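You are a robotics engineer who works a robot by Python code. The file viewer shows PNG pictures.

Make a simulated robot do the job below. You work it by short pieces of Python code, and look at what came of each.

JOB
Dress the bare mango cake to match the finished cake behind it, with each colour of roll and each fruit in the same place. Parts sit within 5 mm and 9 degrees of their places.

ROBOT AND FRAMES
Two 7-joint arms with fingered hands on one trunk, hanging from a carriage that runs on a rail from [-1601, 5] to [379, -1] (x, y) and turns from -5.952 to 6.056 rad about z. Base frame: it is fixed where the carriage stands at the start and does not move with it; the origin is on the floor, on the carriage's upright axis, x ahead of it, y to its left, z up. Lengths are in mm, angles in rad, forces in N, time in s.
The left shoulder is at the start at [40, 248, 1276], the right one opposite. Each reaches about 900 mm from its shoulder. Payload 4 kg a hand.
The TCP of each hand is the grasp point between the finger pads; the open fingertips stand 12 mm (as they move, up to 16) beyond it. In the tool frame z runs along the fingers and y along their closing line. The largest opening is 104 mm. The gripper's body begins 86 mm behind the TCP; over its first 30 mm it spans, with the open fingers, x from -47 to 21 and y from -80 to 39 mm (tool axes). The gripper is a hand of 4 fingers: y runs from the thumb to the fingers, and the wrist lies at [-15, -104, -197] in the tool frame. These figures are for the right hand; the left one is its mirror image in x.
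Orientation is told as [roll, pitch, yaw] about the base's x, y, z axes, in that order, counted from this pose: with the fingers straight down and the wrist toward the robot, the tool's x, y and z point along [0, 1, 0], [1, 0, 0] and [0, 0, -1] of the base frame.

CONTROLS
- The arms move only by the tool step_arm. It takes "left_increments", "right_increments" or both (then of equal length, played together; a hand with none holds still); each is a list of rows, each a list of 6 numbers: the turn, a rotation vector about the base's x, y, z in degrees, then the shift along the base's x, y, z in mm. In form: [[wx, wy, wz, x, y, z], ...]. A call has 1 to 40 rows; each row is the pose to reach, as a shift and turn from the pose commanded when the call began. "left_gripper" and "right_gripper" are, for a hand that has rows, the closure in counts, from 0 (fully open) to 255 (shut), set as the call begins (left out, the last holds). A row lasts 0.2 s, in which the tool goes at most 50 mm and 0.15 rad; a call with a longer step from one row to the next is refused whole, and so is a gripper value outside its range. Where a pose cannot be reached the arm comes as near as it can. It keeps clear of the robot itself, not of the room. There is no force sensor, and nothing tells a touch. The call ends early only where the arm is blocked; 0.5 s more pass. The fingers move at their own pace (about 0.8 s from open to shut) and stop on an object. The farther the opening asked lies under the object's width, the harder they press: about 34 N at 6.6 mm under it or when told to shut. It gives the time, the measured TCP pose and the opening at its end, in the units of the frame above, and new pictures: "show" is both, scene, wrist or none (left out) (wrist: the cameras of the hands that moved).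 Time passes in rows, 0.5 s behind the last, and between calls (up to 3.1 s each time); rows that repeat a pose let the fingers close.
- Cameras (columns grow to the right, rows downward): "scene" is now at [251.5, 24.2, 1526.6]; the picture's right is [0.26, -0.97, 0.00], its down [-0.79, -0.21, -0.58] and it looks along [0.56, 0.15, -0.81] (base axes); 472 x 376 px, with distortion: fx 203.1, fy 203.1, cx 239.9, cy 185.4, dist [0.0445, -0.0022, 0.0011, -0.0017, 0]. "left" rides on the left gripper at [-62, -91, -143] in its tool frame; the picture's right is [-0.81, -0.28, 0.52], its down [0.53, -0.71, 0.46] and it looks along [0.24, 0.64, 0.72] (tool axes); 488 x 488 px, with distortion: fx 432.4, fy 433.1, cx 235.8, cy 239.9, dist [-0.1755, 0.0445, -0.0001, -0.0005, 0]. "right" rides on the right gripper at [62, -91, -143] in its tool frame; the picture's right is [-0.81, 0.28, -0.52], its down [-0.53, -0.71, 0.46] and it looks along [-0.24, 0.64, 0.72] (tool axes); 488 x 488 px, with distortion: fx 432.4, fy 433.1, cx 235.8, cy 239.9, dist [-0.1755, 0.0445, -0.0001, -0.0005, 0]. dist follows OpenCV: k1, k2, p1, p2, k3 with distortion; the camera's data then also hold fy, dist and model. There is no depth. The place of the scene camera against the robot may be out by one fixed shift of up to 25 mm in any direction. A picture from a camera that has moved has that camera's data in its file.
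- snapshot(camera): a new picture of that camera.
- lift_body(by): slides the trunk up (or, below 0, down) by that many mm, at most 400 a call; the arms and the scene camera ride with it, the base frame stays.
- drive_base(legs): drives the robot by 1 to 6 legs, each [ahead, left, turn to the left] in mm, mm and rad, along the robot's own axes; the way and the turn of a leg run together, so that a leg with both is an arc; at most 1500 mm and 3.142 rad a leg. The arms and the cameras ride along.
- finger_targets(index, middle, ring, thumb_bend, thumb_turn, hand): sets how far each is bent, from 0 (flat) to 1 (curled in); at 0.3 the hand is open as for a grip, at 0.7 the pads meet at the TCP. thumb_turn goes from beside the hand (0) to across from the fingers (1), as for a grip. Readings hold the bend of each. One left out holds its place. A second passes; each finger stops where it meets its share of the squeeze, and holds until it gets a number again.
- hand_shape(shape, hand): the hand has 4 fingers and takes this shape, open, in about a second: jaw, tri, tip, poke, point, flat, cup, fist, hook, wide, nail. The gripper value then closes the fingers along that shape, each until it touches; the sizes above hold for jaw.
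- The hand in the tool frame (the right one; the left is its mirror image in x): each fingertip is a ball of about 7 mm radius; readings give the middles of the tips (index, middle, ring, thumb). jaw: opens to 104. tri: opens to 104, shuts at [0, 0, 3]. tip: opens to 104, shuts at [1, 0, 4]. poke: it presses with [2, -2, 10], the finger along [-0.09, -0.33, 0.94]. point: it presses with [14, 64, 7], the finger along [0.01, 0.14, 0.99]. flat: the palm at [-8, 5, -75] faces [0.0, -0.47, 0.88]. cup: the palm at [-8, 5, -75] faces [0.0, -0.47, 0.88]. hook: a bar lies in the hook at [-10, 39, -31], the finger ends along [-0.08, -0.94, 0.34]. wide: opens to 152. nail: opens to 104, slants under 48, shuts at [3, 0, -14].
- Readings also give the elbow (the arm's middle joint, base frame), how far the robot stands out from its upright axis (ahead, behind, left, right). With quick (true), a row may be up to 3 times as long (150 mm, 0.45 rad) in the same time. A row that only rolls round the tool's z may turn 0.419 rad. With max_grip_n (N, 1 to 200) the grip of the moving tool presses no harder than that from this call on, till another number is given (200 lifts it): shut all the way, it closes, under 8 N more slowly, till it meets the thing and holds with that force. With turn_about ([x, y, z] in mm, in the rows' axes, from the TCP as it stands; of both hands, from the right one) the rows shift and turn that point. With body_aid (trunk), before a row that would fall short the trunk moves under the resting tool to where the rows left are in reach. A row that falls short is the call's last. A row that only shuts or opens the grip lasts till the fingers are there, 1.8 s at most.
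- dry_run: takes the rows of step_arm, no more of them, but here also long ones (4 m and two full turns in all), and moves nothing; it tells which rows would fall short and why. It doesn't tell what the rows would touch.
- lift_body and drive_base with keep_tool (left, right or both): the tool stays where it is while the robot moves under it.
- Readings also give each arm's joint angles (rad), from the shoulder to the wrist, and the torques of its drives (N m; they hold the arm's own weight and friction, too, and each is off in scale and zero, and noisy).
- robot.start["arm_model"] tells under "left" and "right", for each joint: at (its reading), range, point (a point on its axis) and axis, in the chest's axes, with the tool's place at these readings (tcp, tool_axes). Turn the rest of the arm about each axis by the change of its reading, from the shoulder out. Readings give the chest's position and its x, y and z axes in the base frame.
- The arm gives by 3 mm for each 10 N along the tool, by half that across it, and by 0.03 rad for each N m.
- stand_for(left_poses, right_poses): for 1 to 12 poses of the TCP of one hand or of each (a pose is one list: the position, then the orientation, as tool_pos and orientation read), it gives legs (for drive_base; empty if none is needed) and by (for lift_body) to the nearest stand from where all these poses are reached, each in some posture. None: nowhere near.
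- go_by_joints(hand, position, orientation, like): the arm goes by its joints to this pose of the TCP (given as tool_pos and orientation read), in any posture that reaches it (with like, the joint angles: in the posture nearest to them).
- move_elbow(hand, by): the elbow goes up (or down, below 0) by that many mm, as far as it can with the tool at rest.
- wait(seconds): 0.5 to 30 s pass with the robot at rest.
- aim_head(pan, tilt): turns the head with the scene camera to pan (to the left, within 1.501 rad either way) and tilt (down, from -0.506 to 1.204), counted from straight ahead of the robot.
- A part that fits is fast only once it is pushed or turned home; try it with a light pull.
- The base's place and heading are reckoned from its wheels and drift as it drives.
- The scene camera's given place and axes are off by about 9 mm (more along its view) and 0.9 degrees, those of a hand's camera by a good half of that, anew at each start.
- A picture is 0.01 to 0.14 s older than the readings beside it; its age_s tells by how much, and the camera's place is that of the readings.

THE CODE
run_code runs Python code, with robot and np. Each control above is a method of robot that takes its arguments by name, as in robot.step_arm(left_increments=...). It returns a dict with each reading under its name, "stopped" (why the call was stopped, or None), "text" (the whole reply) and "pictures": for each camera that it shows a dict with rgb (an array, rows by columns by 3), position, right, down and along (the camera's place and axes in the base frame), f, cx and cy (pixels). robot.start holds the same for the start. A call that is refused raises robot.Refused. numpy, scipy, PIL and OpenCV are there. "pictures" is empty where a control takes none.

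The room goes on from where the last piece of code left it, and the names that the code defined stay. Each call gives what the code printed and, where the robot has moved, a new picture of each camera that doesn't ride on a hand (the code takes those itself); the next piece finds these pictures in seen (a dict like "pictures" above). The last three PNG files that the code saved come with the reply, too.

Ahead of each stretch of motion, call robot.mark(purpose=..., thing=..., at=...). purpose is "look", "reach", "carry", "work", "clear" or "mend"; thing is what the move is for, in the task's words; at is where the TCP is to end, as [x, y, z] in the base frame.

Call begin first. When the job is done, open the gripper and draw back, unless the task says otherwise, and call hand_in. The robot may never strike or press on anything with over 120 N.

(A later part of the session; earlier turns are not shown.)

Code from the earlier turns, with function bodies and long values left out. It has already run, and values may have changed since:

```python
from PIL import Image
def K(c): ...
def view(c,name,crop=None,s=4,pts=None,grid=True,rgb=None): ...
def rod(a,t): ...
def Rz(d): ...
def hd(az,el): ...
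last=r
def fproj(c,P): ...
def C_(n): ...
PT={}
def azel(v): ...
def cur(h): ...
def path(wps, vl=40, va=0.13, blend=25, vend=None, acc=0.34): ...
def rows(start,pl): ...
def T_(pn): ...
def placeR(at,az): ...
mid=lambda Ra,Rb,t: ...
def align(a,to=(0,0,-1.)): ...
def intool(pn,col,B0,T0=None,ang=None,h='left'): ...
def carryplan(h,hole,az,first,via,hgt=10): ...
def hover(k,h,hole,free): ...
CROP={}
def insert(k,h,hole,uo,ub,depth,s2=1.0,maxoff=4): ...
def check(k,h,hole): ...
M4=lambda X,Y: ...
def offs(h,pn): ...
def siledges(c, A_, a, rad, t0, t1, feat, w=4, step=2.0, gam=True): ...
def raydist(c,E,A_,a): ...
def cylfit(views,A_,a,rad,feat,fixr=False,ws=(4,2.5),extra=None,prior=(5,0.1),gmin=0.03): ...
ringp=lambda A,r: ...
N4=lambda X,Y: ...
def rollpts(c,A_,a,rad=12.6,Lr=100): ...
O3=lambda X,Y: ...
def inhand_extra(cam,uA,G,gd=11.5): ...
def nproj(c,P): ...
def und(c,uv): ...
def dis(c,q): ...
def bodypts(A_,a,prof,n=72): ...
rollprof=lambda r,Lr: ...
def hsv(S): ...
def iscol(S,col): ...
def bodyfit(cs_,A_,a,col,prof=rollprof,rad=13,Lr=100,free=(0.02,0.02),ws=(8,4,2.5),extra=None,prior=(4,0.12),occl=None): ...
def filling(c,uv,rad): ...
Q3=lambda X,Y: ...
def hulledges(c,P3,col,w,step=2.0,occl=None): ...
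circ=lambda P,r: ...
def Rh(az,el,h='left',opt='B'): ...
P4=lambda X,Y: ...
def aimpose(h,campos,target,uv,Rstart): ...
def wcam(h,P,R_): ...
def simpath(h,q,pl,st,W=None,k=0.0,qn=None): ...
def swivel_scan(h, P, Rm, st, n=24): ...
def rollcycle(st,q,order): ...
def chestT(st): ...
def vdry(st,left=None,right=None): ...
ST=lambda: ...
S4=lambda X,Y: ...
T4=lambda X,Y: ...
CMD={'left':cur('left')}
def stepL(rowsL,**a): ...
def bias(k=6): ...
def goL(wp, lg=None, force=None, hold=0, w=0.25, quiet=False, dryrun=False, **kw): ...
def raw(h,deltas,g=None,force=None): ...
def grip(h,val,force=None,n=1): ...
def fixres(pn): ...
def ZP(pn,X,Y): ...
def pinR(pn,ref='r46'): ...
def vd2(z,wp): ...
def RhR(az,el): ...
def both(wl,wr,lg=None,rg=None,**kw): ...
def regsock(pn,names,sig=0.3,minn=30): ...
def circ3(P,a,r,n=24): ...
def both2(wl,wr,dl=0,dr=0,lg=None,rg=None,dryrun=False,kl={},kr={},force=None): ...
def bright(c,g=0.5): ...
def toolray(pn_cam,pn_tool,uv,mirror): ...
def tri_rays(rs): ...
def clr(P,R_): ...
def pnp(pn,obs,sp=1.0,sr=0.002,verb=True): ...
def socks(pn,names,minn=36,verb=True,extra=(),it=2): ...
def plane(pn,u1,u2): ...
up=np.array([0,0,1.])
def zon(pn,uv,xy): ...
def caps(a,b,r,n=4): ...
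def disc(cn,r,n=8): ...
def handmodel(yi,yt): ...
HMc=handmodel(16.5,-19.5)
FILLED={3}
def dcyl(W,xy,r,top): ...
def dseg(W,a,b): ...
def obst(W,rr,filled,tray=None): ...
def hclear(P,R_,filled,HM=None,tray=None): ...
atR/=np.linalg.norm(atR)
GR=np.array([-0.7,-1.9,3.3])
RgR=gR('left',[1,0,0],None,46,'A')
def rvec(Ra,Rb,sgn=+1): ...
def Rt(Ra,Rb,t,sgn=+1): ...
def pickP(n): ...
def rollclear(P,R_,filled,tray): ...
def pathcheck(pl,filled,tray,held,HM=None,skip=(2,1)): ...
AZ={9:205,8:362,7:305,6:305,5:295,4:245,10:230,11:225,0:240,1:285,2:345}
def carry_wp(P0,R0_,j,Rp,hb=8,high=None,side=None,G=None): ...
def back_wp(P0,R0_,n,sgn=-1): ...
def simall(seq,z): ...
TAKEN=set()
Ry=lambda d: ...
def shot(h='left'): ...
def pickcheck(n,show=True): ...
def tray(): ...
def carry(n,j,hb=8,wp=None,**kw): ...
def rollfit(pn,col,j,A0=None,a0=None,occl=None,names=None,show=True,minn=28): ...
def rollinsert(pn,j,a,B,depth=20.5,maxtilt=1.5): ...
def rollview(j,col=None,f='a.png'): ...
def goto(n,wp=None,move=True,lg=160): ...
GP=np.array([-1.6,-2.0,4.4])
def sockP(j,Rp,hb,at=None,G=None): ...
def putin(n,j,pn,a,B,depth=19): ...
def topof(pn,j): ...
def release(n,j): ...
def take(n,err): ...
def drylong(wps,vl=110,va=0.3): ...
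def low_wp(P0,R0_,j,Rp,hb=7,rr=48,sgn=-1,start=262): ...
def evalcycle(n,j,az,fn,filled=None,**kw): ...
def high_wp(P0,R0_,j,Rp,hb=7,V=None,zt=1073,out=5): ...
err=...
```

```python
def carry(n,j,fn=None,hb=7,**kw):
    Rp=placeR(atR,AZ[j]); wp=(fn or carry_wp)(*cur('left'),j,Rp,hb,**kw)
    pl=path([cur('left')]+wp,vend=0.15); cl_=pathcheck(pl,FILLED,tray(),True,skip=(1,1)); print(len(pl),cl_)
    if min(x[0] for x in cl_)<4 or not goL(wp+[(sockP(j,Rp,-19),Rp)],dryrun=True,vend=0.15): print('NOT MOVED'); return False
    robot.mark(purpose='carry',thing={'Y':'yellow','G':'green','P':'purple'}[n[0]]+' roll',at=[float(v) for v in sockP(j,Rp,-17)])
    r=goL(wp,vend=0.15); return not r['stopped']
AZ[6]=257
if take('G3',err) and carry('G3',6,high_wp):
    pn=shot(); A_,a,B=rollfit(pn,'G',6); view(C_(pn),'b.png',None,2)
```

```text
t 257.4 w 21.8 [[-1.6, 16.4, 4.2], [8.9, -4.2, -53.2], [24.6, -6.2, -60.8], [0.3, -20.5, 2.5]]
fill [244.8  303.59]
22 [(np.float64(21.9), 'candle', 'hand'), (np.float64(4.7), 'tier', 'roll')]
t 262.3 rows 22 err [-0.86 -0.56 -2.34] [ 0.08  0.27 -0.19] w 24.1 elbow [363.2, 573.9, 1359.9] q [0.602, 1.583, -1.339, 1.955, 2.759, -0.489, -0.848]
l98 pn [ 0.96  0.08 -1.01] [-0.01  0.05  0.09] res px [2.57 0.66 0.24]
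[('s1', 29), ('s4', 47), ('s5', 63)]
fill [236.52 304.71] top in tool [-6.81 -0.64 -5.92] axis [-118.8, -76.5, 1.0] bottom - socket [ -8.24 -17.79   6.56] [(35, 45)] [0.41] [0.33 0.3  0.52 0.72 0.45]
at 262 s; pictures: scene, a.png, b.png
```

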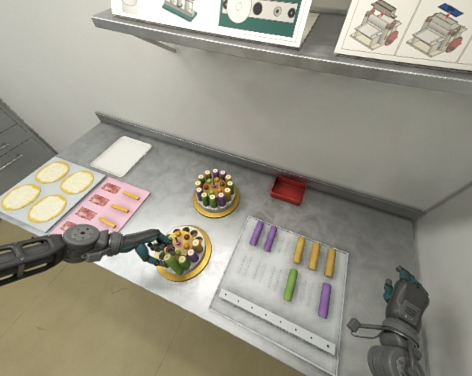

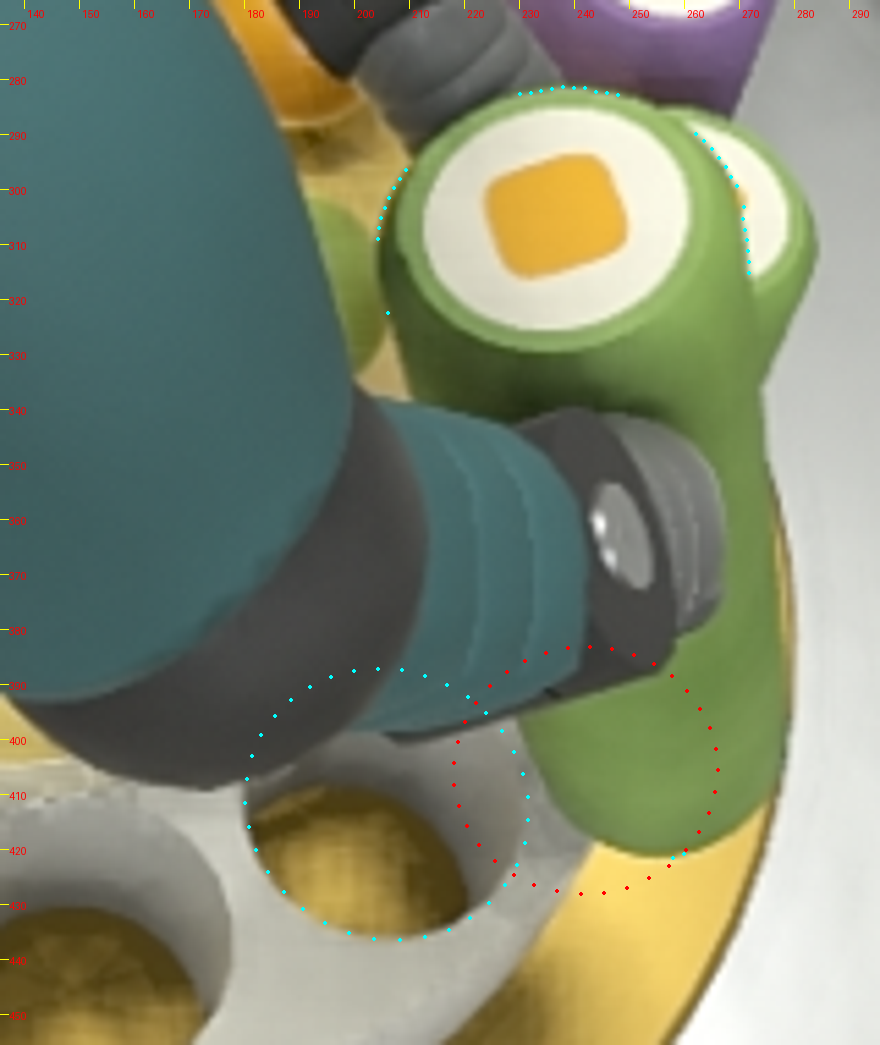

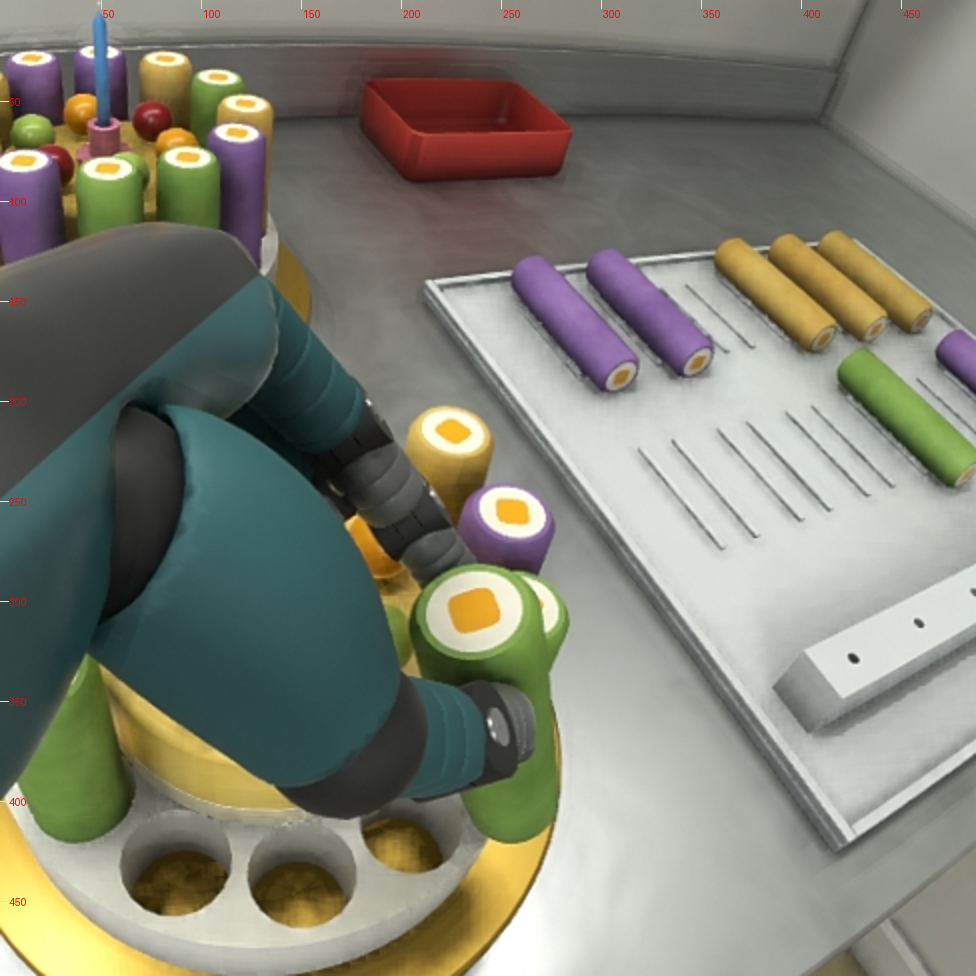

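```python
socks(pn,['s4','s5','s6'],minn=28); c=C_(pn); p,R_=T_(pn)
a0=rod(R_[:,1],np.radians(19))@R_@atR; 
if a0@R_[:,2]<(R_@atR)@R_[:,2]: a0=rod(R_[:,1],np.radians(-19))@R_@atR
print(azel(a0)); uA=filling(c,(237,304),18)
A_,a,rad,Lr,inl,inf=bodyfit([c],p+R_@GR-11.5*a0,a0,'G',rad=13.45,Lr=98.7,extra=inhand_extra(c,uA,p+R_@GR),occl=[lambda e:e[0]>268 and 312<e[1]<340])
B=A_+98.7*a; print(R_.T@(A_-p),R_.T@a,azel(a),B-PT['s6'],inf['n'],inf['rms'])
for j in(7,8,9): print(j,topof(pn,j), 'axis gap to held roll',np.min([np.hypot(*(A_+a*t-PT['s%d'%j])[:2]) for t in range(25,99)]))
view(c,'a.png',(150,190,320,450),3.9,pts=np.vstack([inl[0],fproj(c,circ3(B-3.5*a,a,13.45))]+[fproj(c,circ3(PT['s%d'%j]*[1,1,0]+[0,0,972.4],up,11.5)) for j in(7,8,9)]))
sc=robot.snapshot(camera='scene')['pictures']['scene']; view(sc,'b.png',(130,210,230,300),9,rgb=bright(sc,0.8))
Rp=placeR(atR,257); wp=high_wp(pickP('G3'),RgR,6,Rp); pl=path([(pickP('G3'),RgR)]+wp,vend=.15)
for P,Rr in pl[10:]: print(np.round(P+Rr@(GP+87.3*atR)),[np.round(x,1) if not isinstance(x,str) else x for x in rollclear(P,Rr,FILLED,[])],azel(Rr@atR))
```

```text
l98 pn [0.26 0.3  0.64] [ 0.01 -0.03  0.  ] res px [0.3  0.02 0.32]
[('s4', 47), ('s5', 63), ('s6', 37)]
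[-103.1, -71.0, 1.0]
[-6.49 -0.98 -6.44] [ 0.44 -0.03  0.9 ] [-110.7, -71.4, 1.0] [ -9.1  -26.24  10.86] [(98, 101)] [0.4]
7 (array([266.23, 316.1 ]), array([ -3.7 ,  -3.01, 965.29])) axis gap to held roll 26.610043068390958
8 (array([255.78, 255.32]), array([  0.65,   0.66, 971.13])) axis gap to held roll 60.57860210691647
9 (array([226.08, 215.11]), array([  0.51,   0.67, 971.51])) axis gap to held roll 92.05872387874696
[760. 184. 972.] [np.float64(84.3), 's8'] [26.6, -54.6, 1.0]
[747. 204. 973.] [np.float64(63.0), 's8'] [28.7, -60.6, 1.0]
[734. 222. 976.] [np.float64(44.0), 's8'] [30.8, -66.6, 1.0]
[722. 241. 979.] [np.float64(29.2), 's8'] [32.8, -72.7, 1.0]
[709. 258. 984.] [np.float64(21.8), 's8'] [34.8, -78.7, 1.0]
[695. 286. 987.] [np.float64(12.2), 's7'] [36.7, -84.4, 1.0]
[684. 317. 986.] [np.float64(11.6), 's7'] [37.8, -88.0, 1.0]
[679. 334. 969.] [np.float64(10.4), 's7'] [38.5, -89.9, 1.0]
[681. 335. 946.] [np.float64(9.1), 's7'] [38.5, -90.0, 1.0]
[683. 335. 929.] [np.float64(6.5), 'tier'] [161.6, -90.0, 1.0]
[684. 336. 917.] [np.float64(4.7), 'tier'] [161.6, -90.0, 1.0]
[685. 336. 911.] [np.float64(3.8), 'tier'] [161.6, -90.0, 1.0]
at 262 s; pictures: a.png, b.png
```

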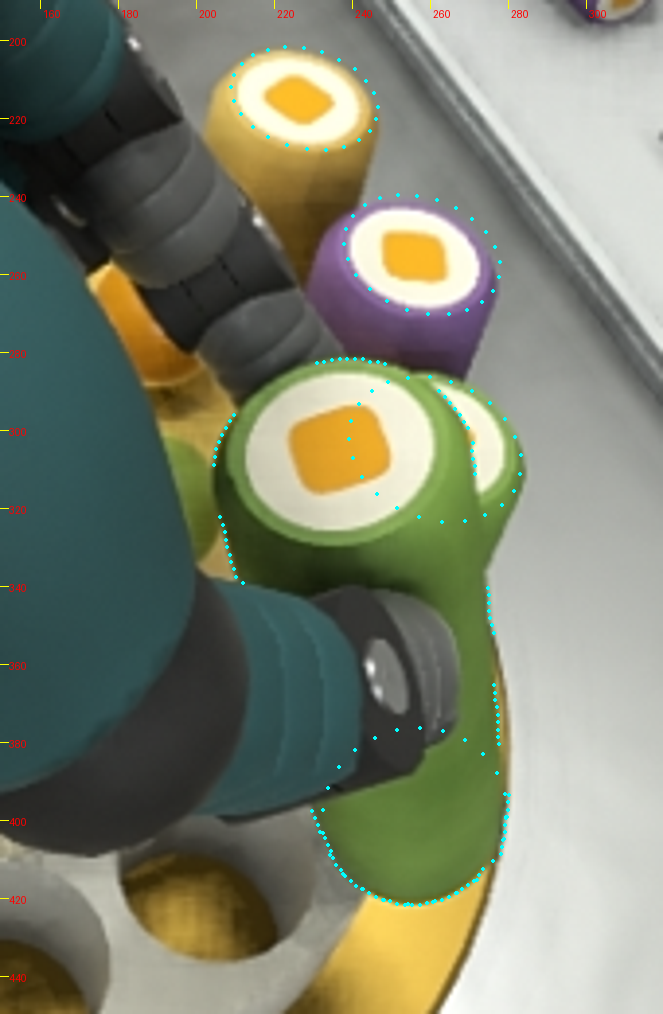

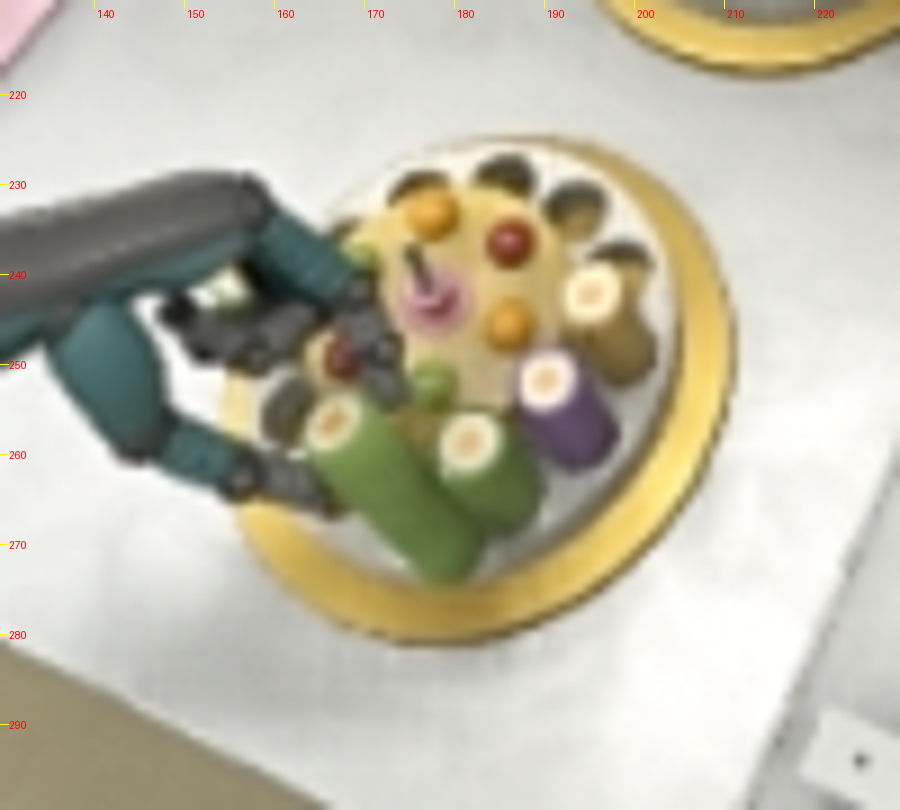

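```python
def straighten_wp(pn,j,A_,a,hb=6,bulge=6,yaw=0):
    p,R_=T_(pn); dR=align(a); Bt_=R_.T@(A_+98.7*a-p); Rn=Rz(yaw)@dR@R_; Pn=PT['s%d'%j]+[0,0,hb]-Rn@Bt_; o=hd(17.4+30*j,0)
    return [(p*0.8+Pn*0.2+o*bulge+[0,0,2],mid(R_,Rn,0.2)),(p*0.3+Pn*0.7+o*bulge*0.8+[0,0,2],mid(R_,Rn,0.7)),(Pn,Rn)],R_.T@(A_-p),R_.T@a
fixres(pn)
for yaw in(0,10,20):
    wp,At_,at_=straighten_wp(pn,6,A_,a,yaw=yaw)
    pl=path([T_(pn)]+wp,blend=5,vl=20,va=0.08); end=(wp[-1][0]-[0,0,23],wp[-1][1])
    for P,Rr in pl: W=P+(At_+np.arange(8,90,4)[:,None]*at_)@Rr.T; print('%.1f%s'%obst(W,np.full(len(W),13.5),FILLED),'%.0f%s'%hclear(P,Rr,FILLED,HMc),end=' | ')
    s=simpath('left',last['left_joint angles'],pl+[end],ST()); print('\n',yaw,goL(wp+[end],dryrun=True,blend=5),hclear(*end,FILLED),s[-1],max(x[2] for x in s))
```

```text
1.0s7 20s7 | 3.9s7 21s7 | 3.9s7 21s7 | 4.8s7 21s7 | 4.5ring 21s7 | 3.6ring 20s7 | 3.3ring 20s7 | 
 0 True (np.float64(4.239501806844407), 's7') (array([ 0.47,  1.61, -1.22,  2.12,  1.98, -0.19, -0.3 ]), array([ 353.95,  576.25, 1367.23]), np.float64(1.2414946756127316e-05)) 1.2414946756127316e-05
0.5s7 20s7 | 3.3s7 21s7 | 3.3s7 21s7 | 3.7s7 22s7 | 4.6s7 22s7 | 4.2ring 22s7 | 3.6ring 22s7 | 3.3ring 22s7 | 
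 10 True (np.float64(6.7778909944700025), 'k3') (array([ 0.48,  1.64, -1.29,  2.19,  0.72, -0.11,  1.06]), array([ 348.4 ,  575.92, 1374.33]), np.float64(0.0001780304286069842)) 0.2005791070435974
0.2s7 20s7 | 2.5s7 21s7 | 2.9s7 21s7 | 2.8s7 22s7 | 3.5s7 23s7 | 4.4s7 23s7 | 4.1ring 23s7 | 3.5ring 23s7 | 3.3ring 23s7 | 
 20 True (np.float64(6.9805525266615795), 'k3') (array([-0.56,  1.81, -0.38,  2.26,  2.54,  0.32, -0.53]), array([ 397.4 ,  574.04, 1417.22]), np.float64(5.529487133768011e-06)) 0.0014639607252865537
at 262 s; pictures: scene
```

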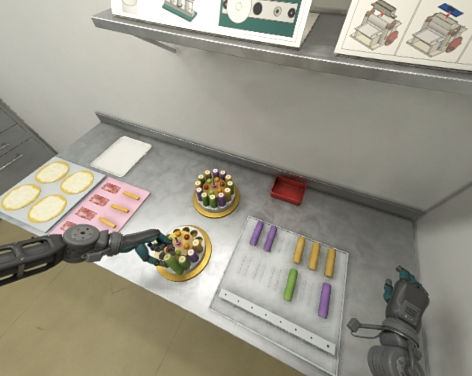

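```python
wp,At_,at_=straighten_wp(pn,6,A_,a,hb=7,yaw=-2)
robot.mark(purpose='mend',thing='green roll (swung in the fingers)',at=[float(v) for v in wp[-1][0]])
goL(wp,blend=5,vl=20,va=0.08,w=0.5)
pn=shot(); socks(pn,['s4','s5'],minn=28); p,R_=T_(pn)
def rollfit(pn,col,j,A0=None,a0=None,occl=None,names=None,show=True,minn=33):
    names=names or ['s%d'%i for i in range(12) if i not in FILLED and i!=j]
    socks(pn,names,minn=minn); c=C_(pn); p,R_=T_(pn); uA=filling(c,(243,304),18); best=None
    inits=[(A0,a0)] if a0 is not None else [(None,rod(R_[:,1],np.radians(-t))@R_@atR) for t in(0,6,12,18)]
    for A0,a0 in inits:
        A0=p+R_@GP-11.5*a0 if A0 is None else A0
        r=bodyfit([c],A0,a0,col,rad=13.45,Lr=98.7,extra=inhand_extra(c,uA,p+R_@GR),occl=[occl] if occl else None)
        if best is None or r[5]['n'][0][0]>best[5]['n'][0][0]+3: best=r
    A_,a,rad,Lr,inl,inf=best
    B=A_+98.7*a; print('fill',uA,'top in tool',R_.T@(A_-p),'axis',azel(a),'in tool',R_.T@a,'bottom - socket',B-PT['s%d'%j],inf['n'],inf['rms'],np.round(inf['sd'][:5]*[1,1,1,98,98],2))
    if show:
        u=fproj(c,PT['s%d'%j])[0]; cr_=(int(u[0])-70,max(265,int(u[1])-145),int(u[0])+90,min(488,int(u[1])+45)); CROP[pn]=(cr_,5.5)
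        im='a.png'; view(c,im,cr_,5.5,pts=np.vstack([fproj(c,np.vstack([circ3(PT['s%d'%j],up,14.85,36)])),inl[0]]),rgb=bright(c,0.8))
        from PIL import ImageDraw
        I=Image.open(im); d=ImageDraw.Draw(I)
        for U in fproj(c,circ3(B-3.5*a,a,13.45,36)): X,Y=(U+.5-cr_[:2])*5.5; d.ellipse([X-1.5,Y-1.5,X+1.5,Y+1.5],fill=(255,0,0))
        I.save(im)
    return A_,a,B
print((rod(np.array([0,1.,0]),np.radians(-18))@atR))
A_,a,B=rollfit(pn,'G',6,p+R_@At_,R_@at_); view(C_(pn),'b.png',None,2)
```

```text
t 264.0 rows 7 err [0.75 0.67 0.15] [-0.02 -0.05  0.04] w 24.1 elbow [347.7, 575.2, 1382.6] q [0.506, 1.662, -1.211, 2.155, 2.047, -0.25, -0.349]
l99 pn [-0.13 -0.15 -0.13] [-0.    0.01 -0.02] res px [0.13 0.13]
[('s4', 55), ('s5', 59)]
[0.45 0.01 0.89]
l99 pn [ 0.21 -0.2  -0.7 ] [-0.01  0.04  0.1 ] res px [1.82 0.34 0.12]
[('s1', 35), ('s4', 55), ('s5', 59)]
fill [235.54 305.14] top in tool [-6.13 -0.95 -6.53] axis [-97.8, -87.7, 1.0] in tool [ 0.41 -0.03  0.91] bottom - socket [-0.25 -3.85  7.99] [(66, 73)] [0.38] [0.35 0.15 0.49 0.25 0.17]
at 264 s; pictures: scene, a.png, b.png
```

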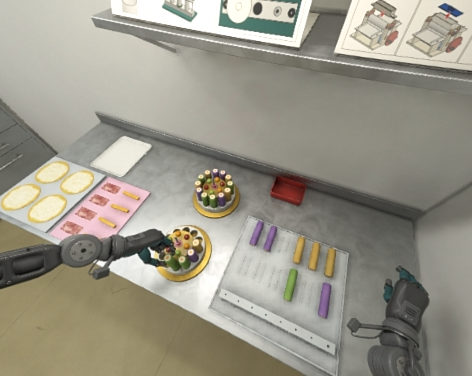

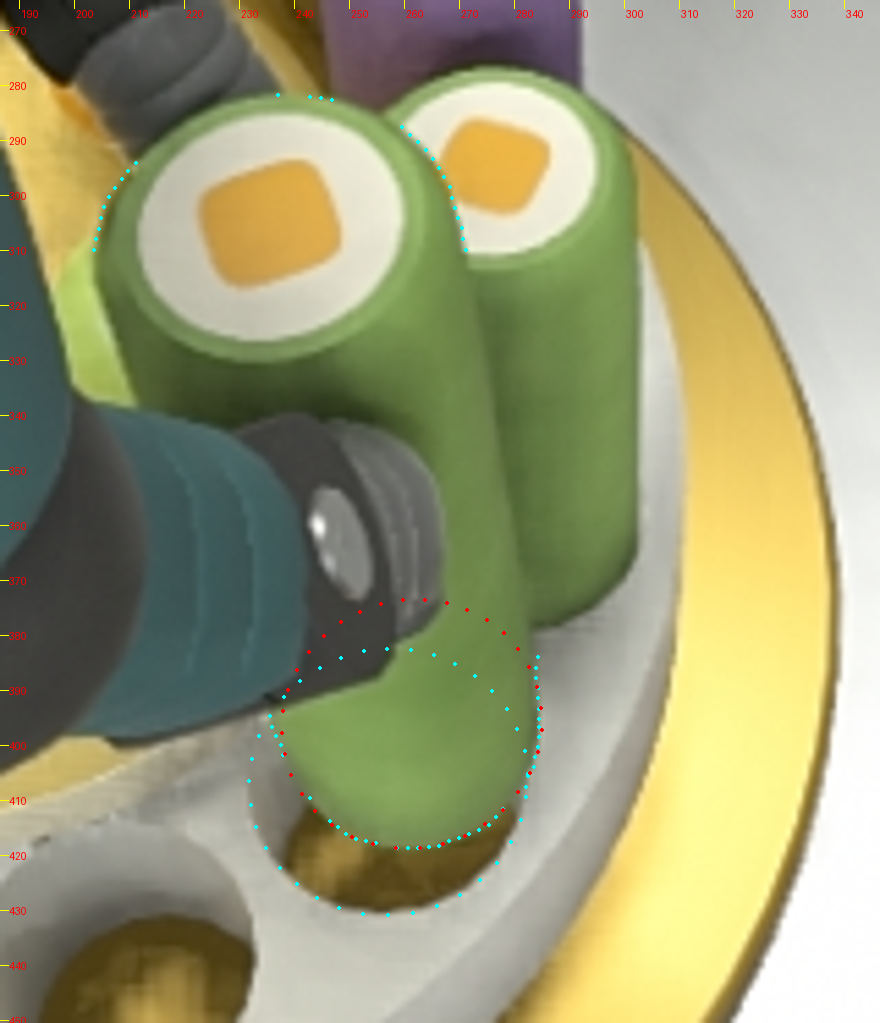

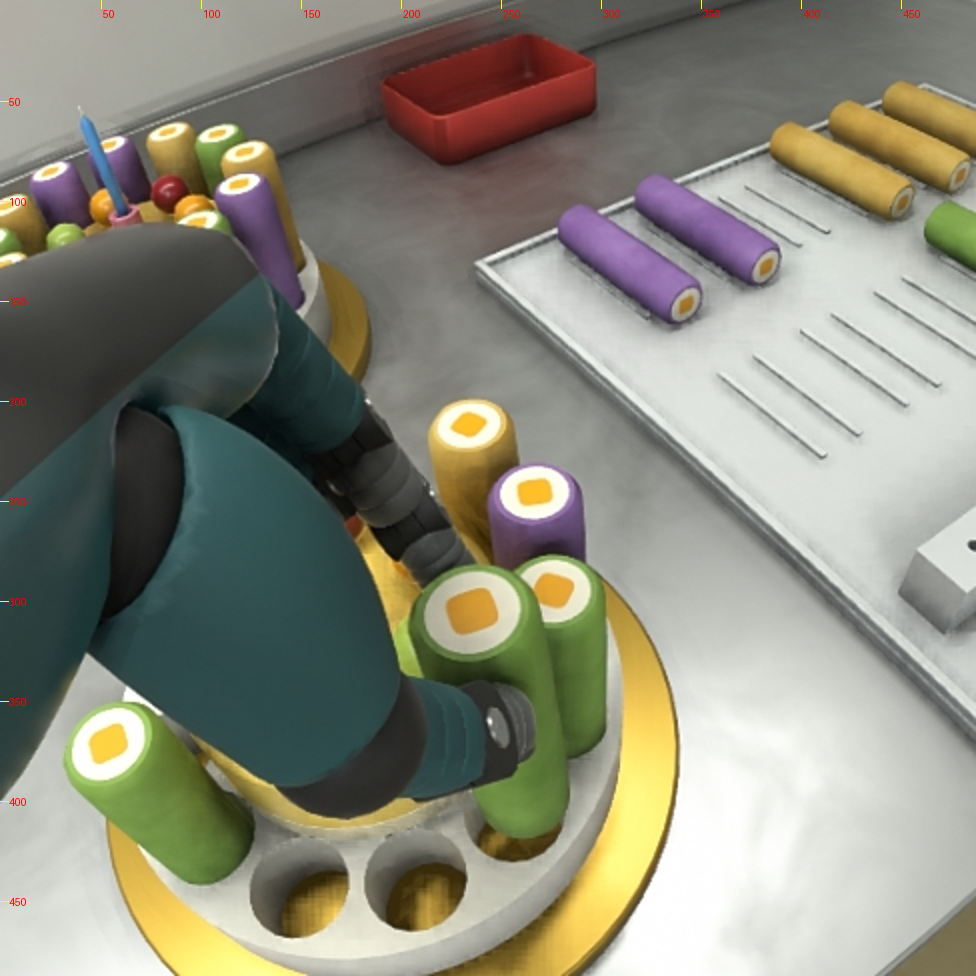

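```python
A_,a,B=rollfit(pn,'G',6,A_,a,names=['s4','s5'],show=False)
def putin(n,j,pn,a,B,depth=18,maxtilt=1.5):
    u0=filling(C_(pn),(242,304),18); z0=cur('left')[0][2]; hz=(B-PT['s%d'%j])[2]
    rollinsert(pn,j,a,B,depth,maxtilt); q=shot(); u1=filling(C_(q),u0,18); dz=z0-cur('left')[0][2]; view(C_(q),'b.png',(100,230,340,488),3.5,rgb=bright(C_(q),0.8))
    if np.linalg.norm(u1-u0)>3 or dz<hz+depth-3.5 or last['stopped']: print('HELD: slip',u1-u0,dz); return False
    release(n,j); return True
robot.mark(purpose='carry',thing='green roll',at=[float(v) for v in cur('left')[0]-[0,0,24]])
putin('G3',6,pn,a,B,depth=16,maxtilt=3)
```

```text
l99 pn [-0.13 -0.15 -0.13] [-0.    0.01 -0.02] res px [0.13 0.13]
[('s4', 55), ('s5', 59)]
fill [235.54 305.14] top in tool [-6.06 -0.9  -6.45] axis [-98.1, -87.6, 1.0] in tool [ 0.4  -0.03  0.91] bottom - socket [-0.57 -4.03  8.5 ] [(71, 74)] [0.42] [0.37 0.15 0.52 0.26 0.15]
t 265.6 moved [  0.1   4.6 -23.7] asked [  0.57   4.03 -24.5 ] w 24.1
t 266.9 w 35.7 [[0.4, 24.4, 4.0], [8.3, -4.3, -48.4], [24.3, -7.7, -55.8], [0.0, -24.7, 3.3]]
l101 seated top (array([246.95, 321.26]), array([  0.62,   1.52, 973.76]))
at 267 s; pictures: scene, b.png, c.png
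```

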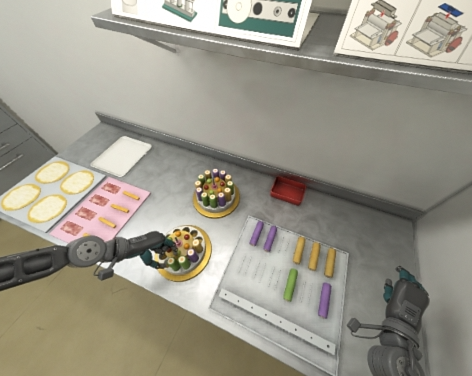

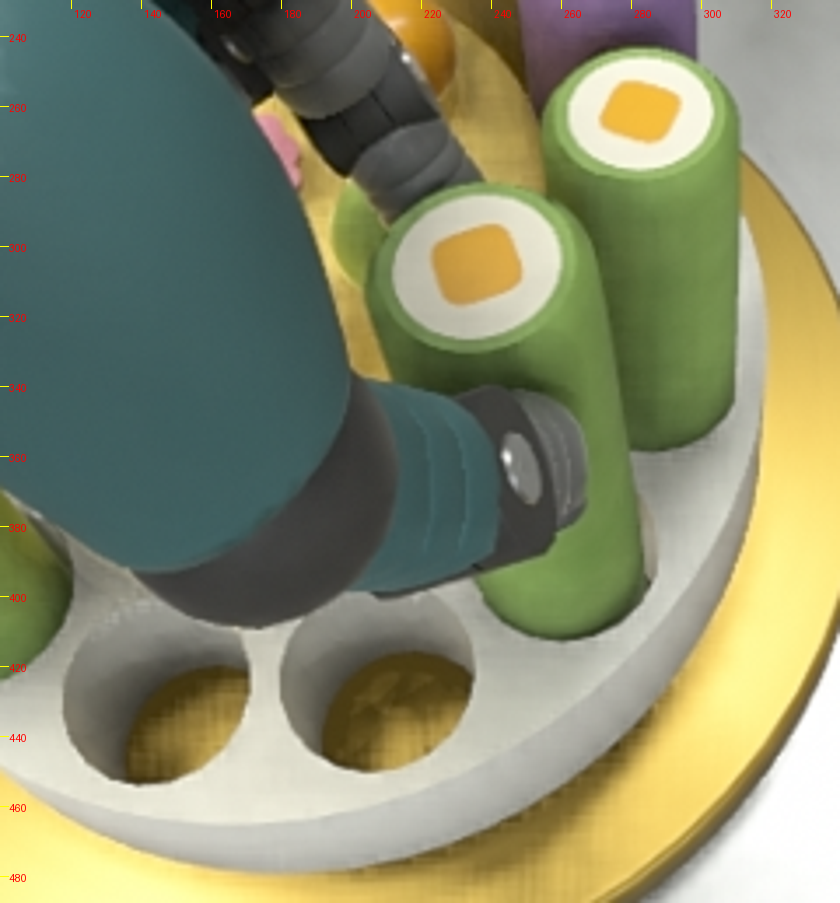

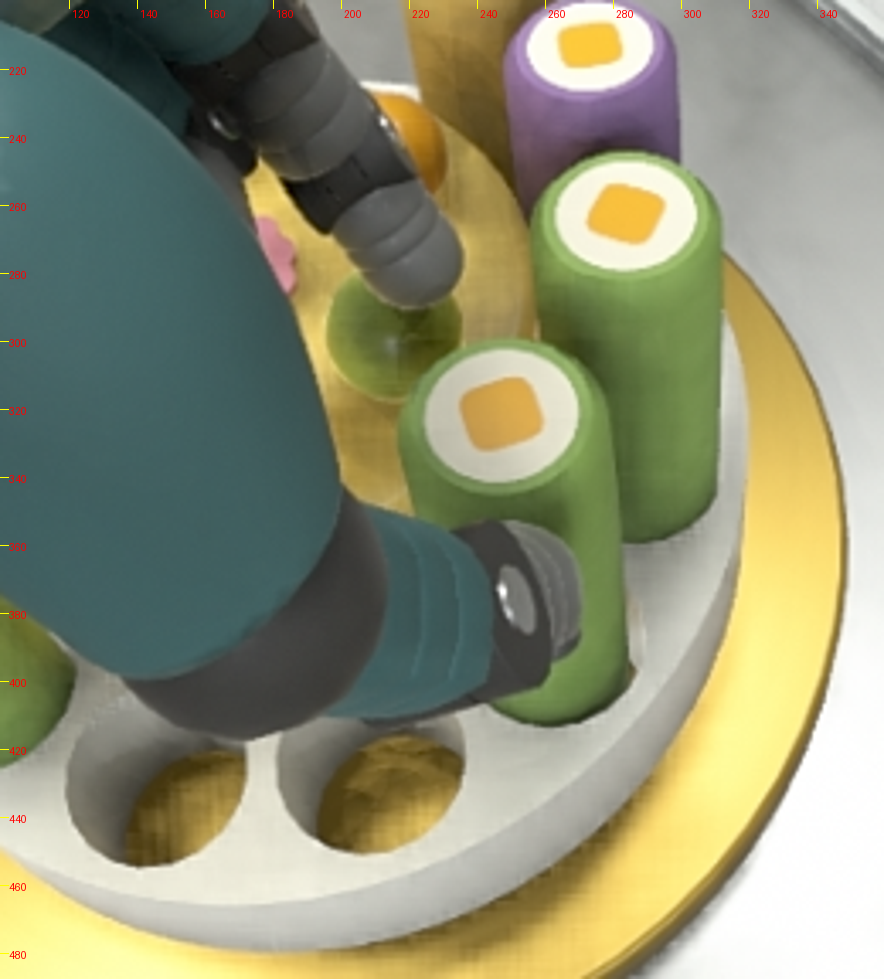

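```python
def evalcycle(n,j,az,fn,filled=None,depth=16,**kw):
    filled=filled or FILLED; Rp=placeR(atR,az); w1=back_wp(*cur('left'),n); w2=fn(pickP(n),RgR,j,Rp,**kw); w3=[(sockP(j,Rp,-depth),Rp)]
    pl1=path([cur('left')]+w1); pl2=path([w1[-1]]+w2,vend=.15); s=simpath('left',last['left_joint angles'],pl1+pl2+w3,ST()); Q=np.array([x[0] for x in s[len(pl1):]])
    print(n,j,az,fn.__name__,len(pl2),drylong([w1,w2,w3])[:110],[(float(x[0]),x[1]) for x in pathcheck(pl2,filled,[t for t in tray() if t!=n],True,skip=(1,1))],'end %.1f %s'%hclear(w3[0][0],Rp,filled),'simerr %.0f'%max(x[2] for x in s),'q',np.round(Q[-1],2),'J4max %.2f J1min %.2f |J6|min %.2f'%(Q[:,3].max(),Q[:,0].min(),np.abs(Q[-8:,5]).min()))
for az,dp in((228,13),(232,12),(282,16),(290,16),(300,16),(310,16)):
    for n in('P6','P1'): evalcycle(n,5,az,high_wp,depth=dp)
for az in(205,220,240): evalcycle('Y4',4,az,high_wp,filled=FILLED|{5},depth=14)
```

```text
P6 5 228 high_wp 22 ok [(25.3, 'candle'), (4.7, 'tier')] end 4.8 s3 simerr 0 q [ 0.53  1.32 -1.08  1.58  2.42 -1.11 -0.87] J4max 2.24 J1min 0.53 |J6|min 1.02
P1 5 228 high_wp 21 ok [(25.3, 'candle'), (4.0, 's8')] end 4.8 s3 simerr 0 q [ 0.71  1.34 -1.29  1.58  2.48 -1.08 -0.91] J4max 2.02 J1min 0.70 |J6|min 1.00
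P6 5 232 high_wp 22 ok [(26.2, 's6'), (4.8, 'tier')] end 5.8 s3 simerr 0 q [ 0.51  1.36 -1.08  1.61  2.46 -1.04 -0.86] J4max 2.26 J1min 0.51 |J6|min 0.94
P1 5 232 high_wp 21 ok [(26.3, 's6'), (3.8, 's8')] end 5.8 s3 simerr 0 q [ 0.68  1.37 -1.28  1.61  2.51 -1.01 -0.89] J4max 2.05 J1min 0.68 |J6|min 0.93
P6 5 282 high_wp 24 ok [(29.7, 's3'), (6.0, 'tier')] end 7.4 k2 simerr 0 q [ 1.74  1.77 -2.56  2.05 -0.05  0.16  2.05] J4max 2.50 J1min -0.37 |J6|min 0.02
P1 5 282 high_wp 24 ok [(29.6, 's3'), (2.0, 's8')] end 7.4 k2 simerr 0 q [-0.92  1.    0.34  2.05  1.82 -0.43 -0.05] J4max 2.42 J1min -1.15 |J6|min 0.43
P6 5 290 high_wp 25 left hand would fall short: row 13, 14 (row 13: joint 4 at its end (1 is at the shoulder); short by 37.0 mm an [(30.0, 's6'), (6.2, 'tier')] end 8.9 k2 simerr 15 q [ 1.66  1.8  -2.52  2.12  1.55  0.07  0.5 ] J4max 2.51 J1min -0.50 |J6|min 0.02
P1 5 290 high_wp 25 ok [(29.9, 's6'), (2.5, 's8')] end 8.9 k2 simerr 0 q [-0.99  0.98  0.36  2.12  1.54 -0.31  0.26] J4max 2.48 J1min -1.15 |J6|min 0.31
P6 5 300 high_wp 26 left hand would fall short: row 13, 14, 15 (row 13: joint 4 at its end (1 is at the shoulder); short by 51.0 m [(28.3, 's6'), (6.4, 'tier')] end 10.2 s6 simerr 24 q [ 1.63  1.8  -2.56  2.2  -0.88 -0.26  3.  ] J4max 2.51 J1min -0.56 |J6|min 0.23
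P1 5 300 high_wp 26 ok [(28.3, 's6'), (3.2, 's8')] end 10.2 s6 simerr 14 q [-0.99  0.85  0.34  2.2   0.95 -0.3   0.83] J4max 2.51 J1min -1.15 |J6|min 0.30
P6 5 310 high_wp 27 left hand would fall short: row 13, 14, 15, 16, 17 (row 13: joint 4 at its end (1 is at the shoulder); short b [(26.8, 's6'), (6.6, 'tier')] end 7.0 s6 simerr 116 q [-0.89  1.2   0.01  2.21 -0.44 -0.47  2.49] J4max 2.51 J1min -0.89 |J6|min 0.47
P1 5 310 high_wp 26 left hand would fall short: row 15, 16 (row 15: joint 4 at its end (1 is at the shoulder); short by 32.0 mm an [(27.0, 's6'), (3.1, 's9')] end 7.0 s6 simerr 36 q [-0.97  0.72  0.3   2.27  0.46 -0.37  1.29] J4max 2.50 J1min -1.15 |J6|min 0.37
Y4 4 205 high_wp 20 ok [(26.9, 's5'), (3.5, 's8')] end 6.9 s3 simerr 0 q [ 0.87  1.1  -1.33  1.26  2.3  -1.51 -1.06] J4max 1.94 J1min 0.73 |J6|min 1.41
Y4 4 220 high_wp 21 ok [(29.0, 's5'), (4.7, 's8')] end 6.1 s3 simerr 0 q [ 0.75  1.22 -1.24  1.37  2.4  -1.31 -0.96] J4max 2.00 J1min 0.72 |J6|min 1.22
Y4 4 240 high_wp 21 ok [(27.0, 's3'), (4.0, 's8')] end 6.8 s3 simerr 0 q [ 0.57  1.39 -1.16  1.55  2.57 -0.98 -0.89] J4max 2.11 J1min 0.57 |J6|min 0.87
at 267 s; pictures: scene
```

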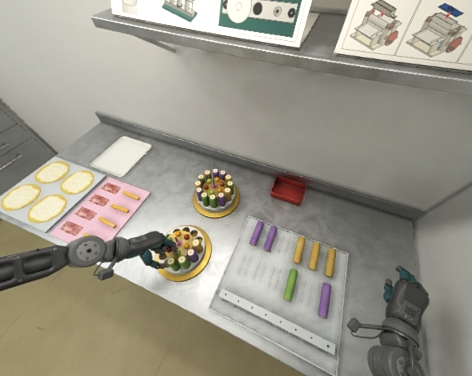

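```python
def top_wp(P0,R0_,j,Rp,hb=7,V=None,zt=1080,out=5):
    Pp=sockP(j,Rp,hb); o=hd(17.4+30*j,0)
    V=np.array((V or {0:(826,250),1:(822,250),2:(812,250),6:(705,240),5:(705,240),4:(712,240),10:(800,220),11:(820,235)}[j])+(zt,),float)
    M=(P0+V)/2; M[2]=1035; T=Pp*[1,1,0]+o*out+[0,0,zt]
    wp=[(P0+[0,0,22],R0_),(P0*0.88+0.12*V*[1,1,0]+[0,0,0.12*P0[2]+82],Rt(R0_,Rp,0.22)),(M,Rt(R0_,Rp,0.58)),(V,Rt(R0_,Rp,0.9))]
    if j==2: wp.append((np.array([805,370,zt]),Rp))
    return wp+[(T,Rp)]
def take(n,err,F=13):
    if abs(err[0])>2.2 or abs(err[1])>1.5 or abs(err[2])>1.1:
        stepL([[0,0,0]+list(-0.9*err)],left_gripper=255,max_grip_n=F)
    grip('left',255,F); pn=shot(); print('fill',filling(C_(pn),(245,304),18)); TAKEN.add(n); return 15<last['left_width']<25
AZ[5]=230; Rp=placeR(atR,230); wp=top_wp(pickP('P6'),RgR,5,Rp); pl=path([(pickP('P6'),RgR)]+wp,vend=.15); print(len(pl),pathcheck(pl,FILLED,[t for t in tray() if t!='P6'],True,skip=(1,0)))
print(drylong([back_wp(*cur('left'),'P6'),wp,[(sockP(5,Rp,-13),Rp)]]))
if goto('P6',lg=None): err=pickcheck('P6')
```

```text
21 [(np.float64(38.7), 'table', 'hand'), (np.float64(14.6), 's6', 'roll')]
ok
P6 21 [(np.float64(5.4), 'table', 'hand')] True [ 0.58  0.14 -1.6   1.59 -0.17 -0.73 -0.05]
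t 271.7 rows 21 err [-0.82 -1.2   0.72] [-0.06  0.05  0.22] w 35.9 elbow [550.2, 284.9, 1102.5] q [0.565, 0.141, -1.592, 1.606, -0.166, -0.74, -0.063]
l102 filling px [248.75 303.34] pred [248.02 307.72] pinch - wanted [0.02 0.29 2.07] by reading [-1.06 -1.01  1.66]
at 272 s; pictures: scene, a.png
```

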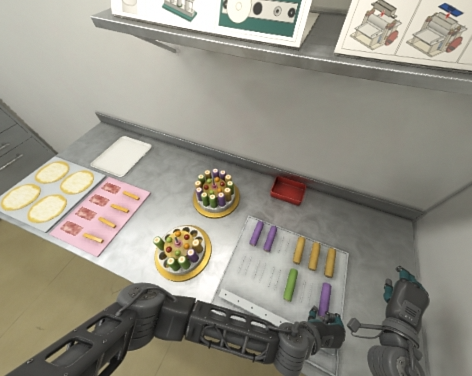

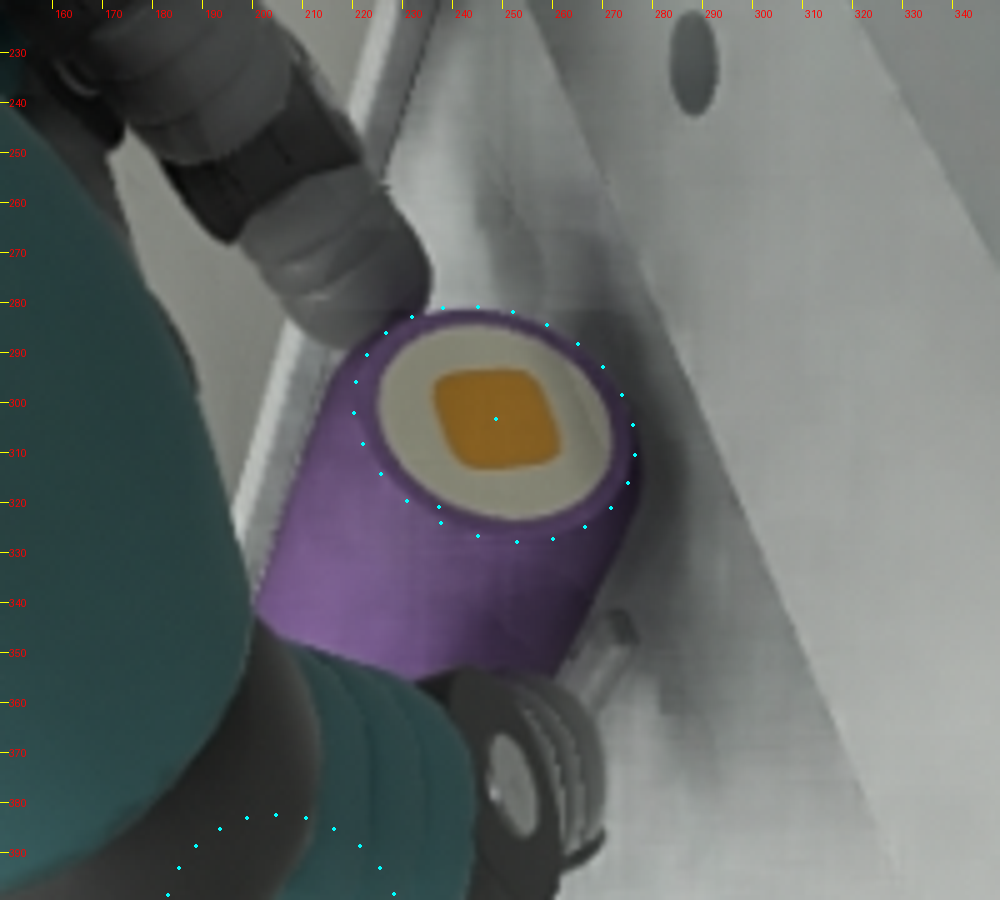

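```python
pR,RR=cur('right'); RH=np.array([pR+RR@v for v in([62,-91,-143],[30,-91,-150],[-15,-104,-197],[-10,-20,-100],[0,-30,-40],[0,0,0])]); RHr=np.array([28,20,55,55,35,35]); print(RH[0])
def gapR(pl): return min((np.linalg.norm((P+HMc[0]@R_.T)[:,None]-RH[None],axis=2)-HMc[1][:,None]-RHr[None]).min() for P,R_ in pl)
print('gap to right hand',gapR(pl))
if gapR(pl)>10 and take('P6',err*[1,1,0.9]) and carry('P6',5,top_wp):
    pn=shot(); A_,a,B=rollfit(pn,'P',5,names=['s4'],show=False); c=C_(pn); view(c,'b.png',None,2,pts=fproj(c,np.vstack([circ3(B-3.5*a,a,13.45),circ3(PT['s5'],up,14.85),circ3(PT['s4'],up,14.85)])))
```

```text
[ 743.05 -189.34 1040.06]
gap to right hand -2.2909278784792235
at 272 s; pictures: none, as the robot has not moved
```

```python
print([round(gapR([x])) for x in pl[:10]])
def top_wp2(P0,R0_,j,Rp,hb=7,**kw):
    wp=top_wp(P0,R0_,j,Rp,hb,**kw); wp[0]=(P0+[0,3,18],R0_); wp[1]=(np.array([wp[1][0][0],P0[1]+105,P0[2]+72]),Rt(R0_,Rp,0.17)); wp[2]=(wp[2][0]+[0,35,0],Rt(R0_,Rp,0.56)); return wp
wp=top_wp2(*cur('left'),5,Rp); pl=path([cur('left')]+wp,vend=.15); print([round(gapR([x])) for x in pl[:10]],[round(rollclear(*x,FILLED,[t for t in tray() if t!='P6'])[0]) for x in pl])
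```

```text
[20, 3, -2, 14, 37, 65, 96, 128, 163, 202]
[20, 13, 28, 60, 89, 111, 135, 160, 186, 216] [10, 23, 35, 22, 31, 48, 68, 75, 83, 90, 95, 100, 73, 45, 25, 15, 15, 15, 15, 19, 23]
at 272 s; pictures: none, as the robot has not moved
```

```python
if take('P6',err*[1,1,0.9]) and carry('P6',5,top_wp2):
    pn=shot(); A_,a,B=rollfit(pn,'P',5,names=['s4'],show=False); c=C_(pn); view(c,'b.png',None,2,pts=fproj(c,np.vstack([circ3(B-3.5*a,a,13.45),circ3(PT['s5'],up,14.85),circ3(PT['s4'],up,14.85)])))
```

```text
t 273.1 w 22.2 [[-0.1, 19.3, 4.1], [8.1, -4.2, -52.7], [25.7, -7.3, -60.9], [-0.1, -18.7, 2.2]]
fill [241.73 302.7 ]
21 [(np.float64(32.6), 'table', 'hand'), (np.float64(14.6), 's6', 'roll')]
t 277.7 rows 21 err [-1.7  -1.63 -0.6 ] [-0.09 -0.23 -0.35] w 23.2 elbow [374.9, 574.2, 1353.5] q [0.602, 1.527, -1.026, 1.796, 2.496, -1.115, -0.735]
[]
fill [240.64 304.64] top in tool [-7.51 -0.77 -4.8 ] axis [96.3, -89.4, 1.0] in tool [ 0.71 -0.    0.71] bottom - socket [-3.14  1.48 85.76] [(48, 53)] [0.36] [0.16 0.45 0.56 0.25 0.23]
at 278 s; pictures: scene, b.png
```

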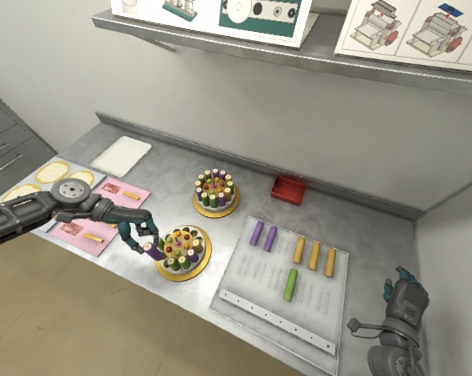

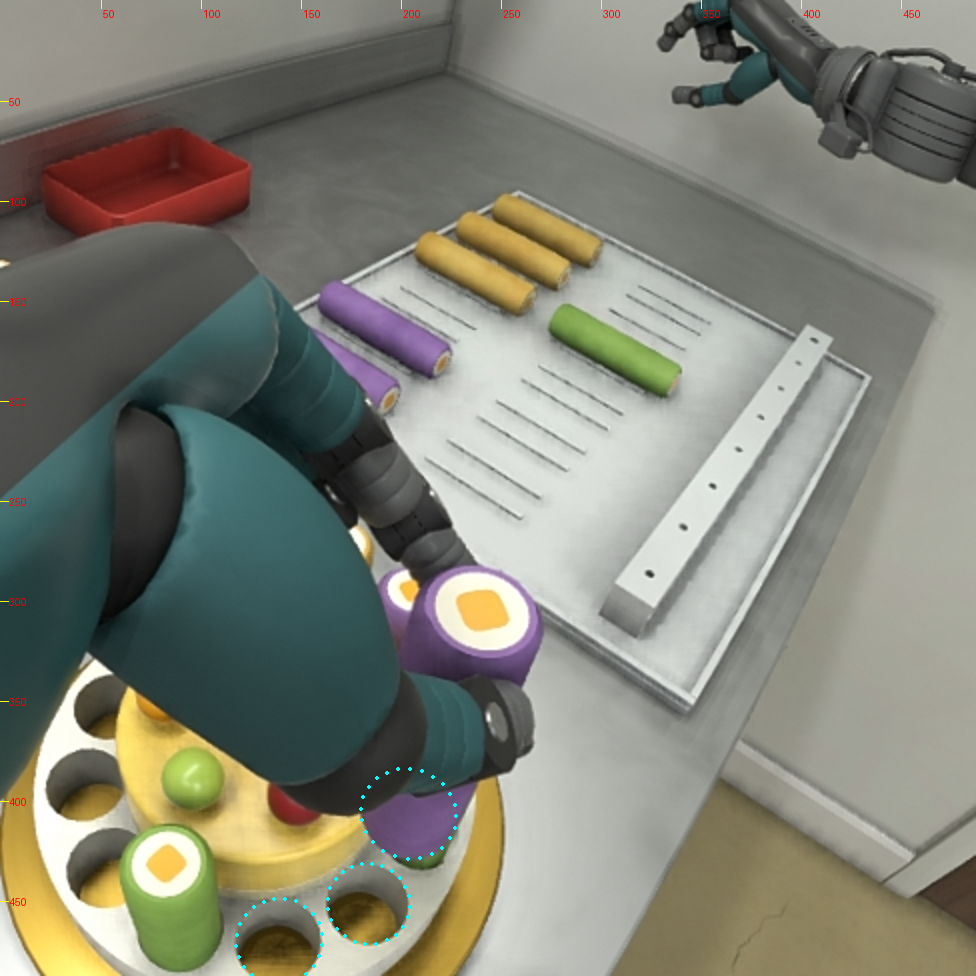

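```python
def descend(pn,j,A_,a,hb=5.5):
    fixres(pn); p,R_=T_(pn); tilt=np.degrees(np.arccos(-a[2])); dR=align(a) if tilt>1.2 else np.eye(3); Rn=dR@R_; Bt_=R_.T@(A_+98.7*a-p); Pn=PT['s%d'%j]+[0,0,hb]-Rn@Bt_; o=hd(17.4+30*j,0)
    wp=[(Pn+o*3+[0,0,max(36,p[2]-Pn[2]-14)],Rn),(Pn+o*2+[0,0,30],Rn),(Pn,Rn)]
    if not goL(wp,dryrun=True,blend=8): return None
    goL(wp,blend=8,vl=30,vend=0.18,w=0.3); return R_.T@(A_-p),R_.T@a
A_,a,B=rollfit(pn,'P',5,A_,a,names=['s1','s5'],show=False)
At_,at_=descend(pn,5,A_,a)
pn=shot(); socks(pn,['s4'],minn=33,verb=False); p,R_=T_(pn); A_,a,B=rollfit(pn,'P',5,p+R_@At_,R_@at_,names=['s4','s1','s2']); view(C_(pn),'b.png',None,2)
```

```text
l104 pn [-0.12 -0.26  0.49] [-0.02 -0.03 -0.07] res px [0.21 0.18]
[('s1', 65), ('s5', 59)]
fill [240.64 304.64] top in tool [-7.49 -0.77 -4.81] axis [111.3, -89.5, 1.0] in tool [ 0.7  -0.    0.71] bottom - socket [-3.51  0.94 86.28] [(53, 55)] [0.4] [0.16 0.45 0.56 0.25 0.23]
t 279.3 rows 6 err [-0.45 -0.64 -0.36] [0.17 0.02 0.12] w 23.2 elbow [399.7, 567.2, 1311.5] q [0.606, 1.391, -1.159, 1.651, 2.471, -1.063, -0.857]
l105 pn [0.01 0.   0.27] [-0.   -0.02 -0.02] res px [0.25 0.28]
[('s4', 43), ('s2', 37)]
fill [240.65 304.58] top in tool [-7.38 -0.58 -4.59] axis [118.9, -89.4, 1.0] in tool [ 0.7  -0.    0.71] bottom - socket [-0.51 -1.15  5.94] [(74, 74)] [0.33] [0.15 0.41 0.49 0.24 0.21]
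at 279 s; pictures: scene, a.png, b.png
```

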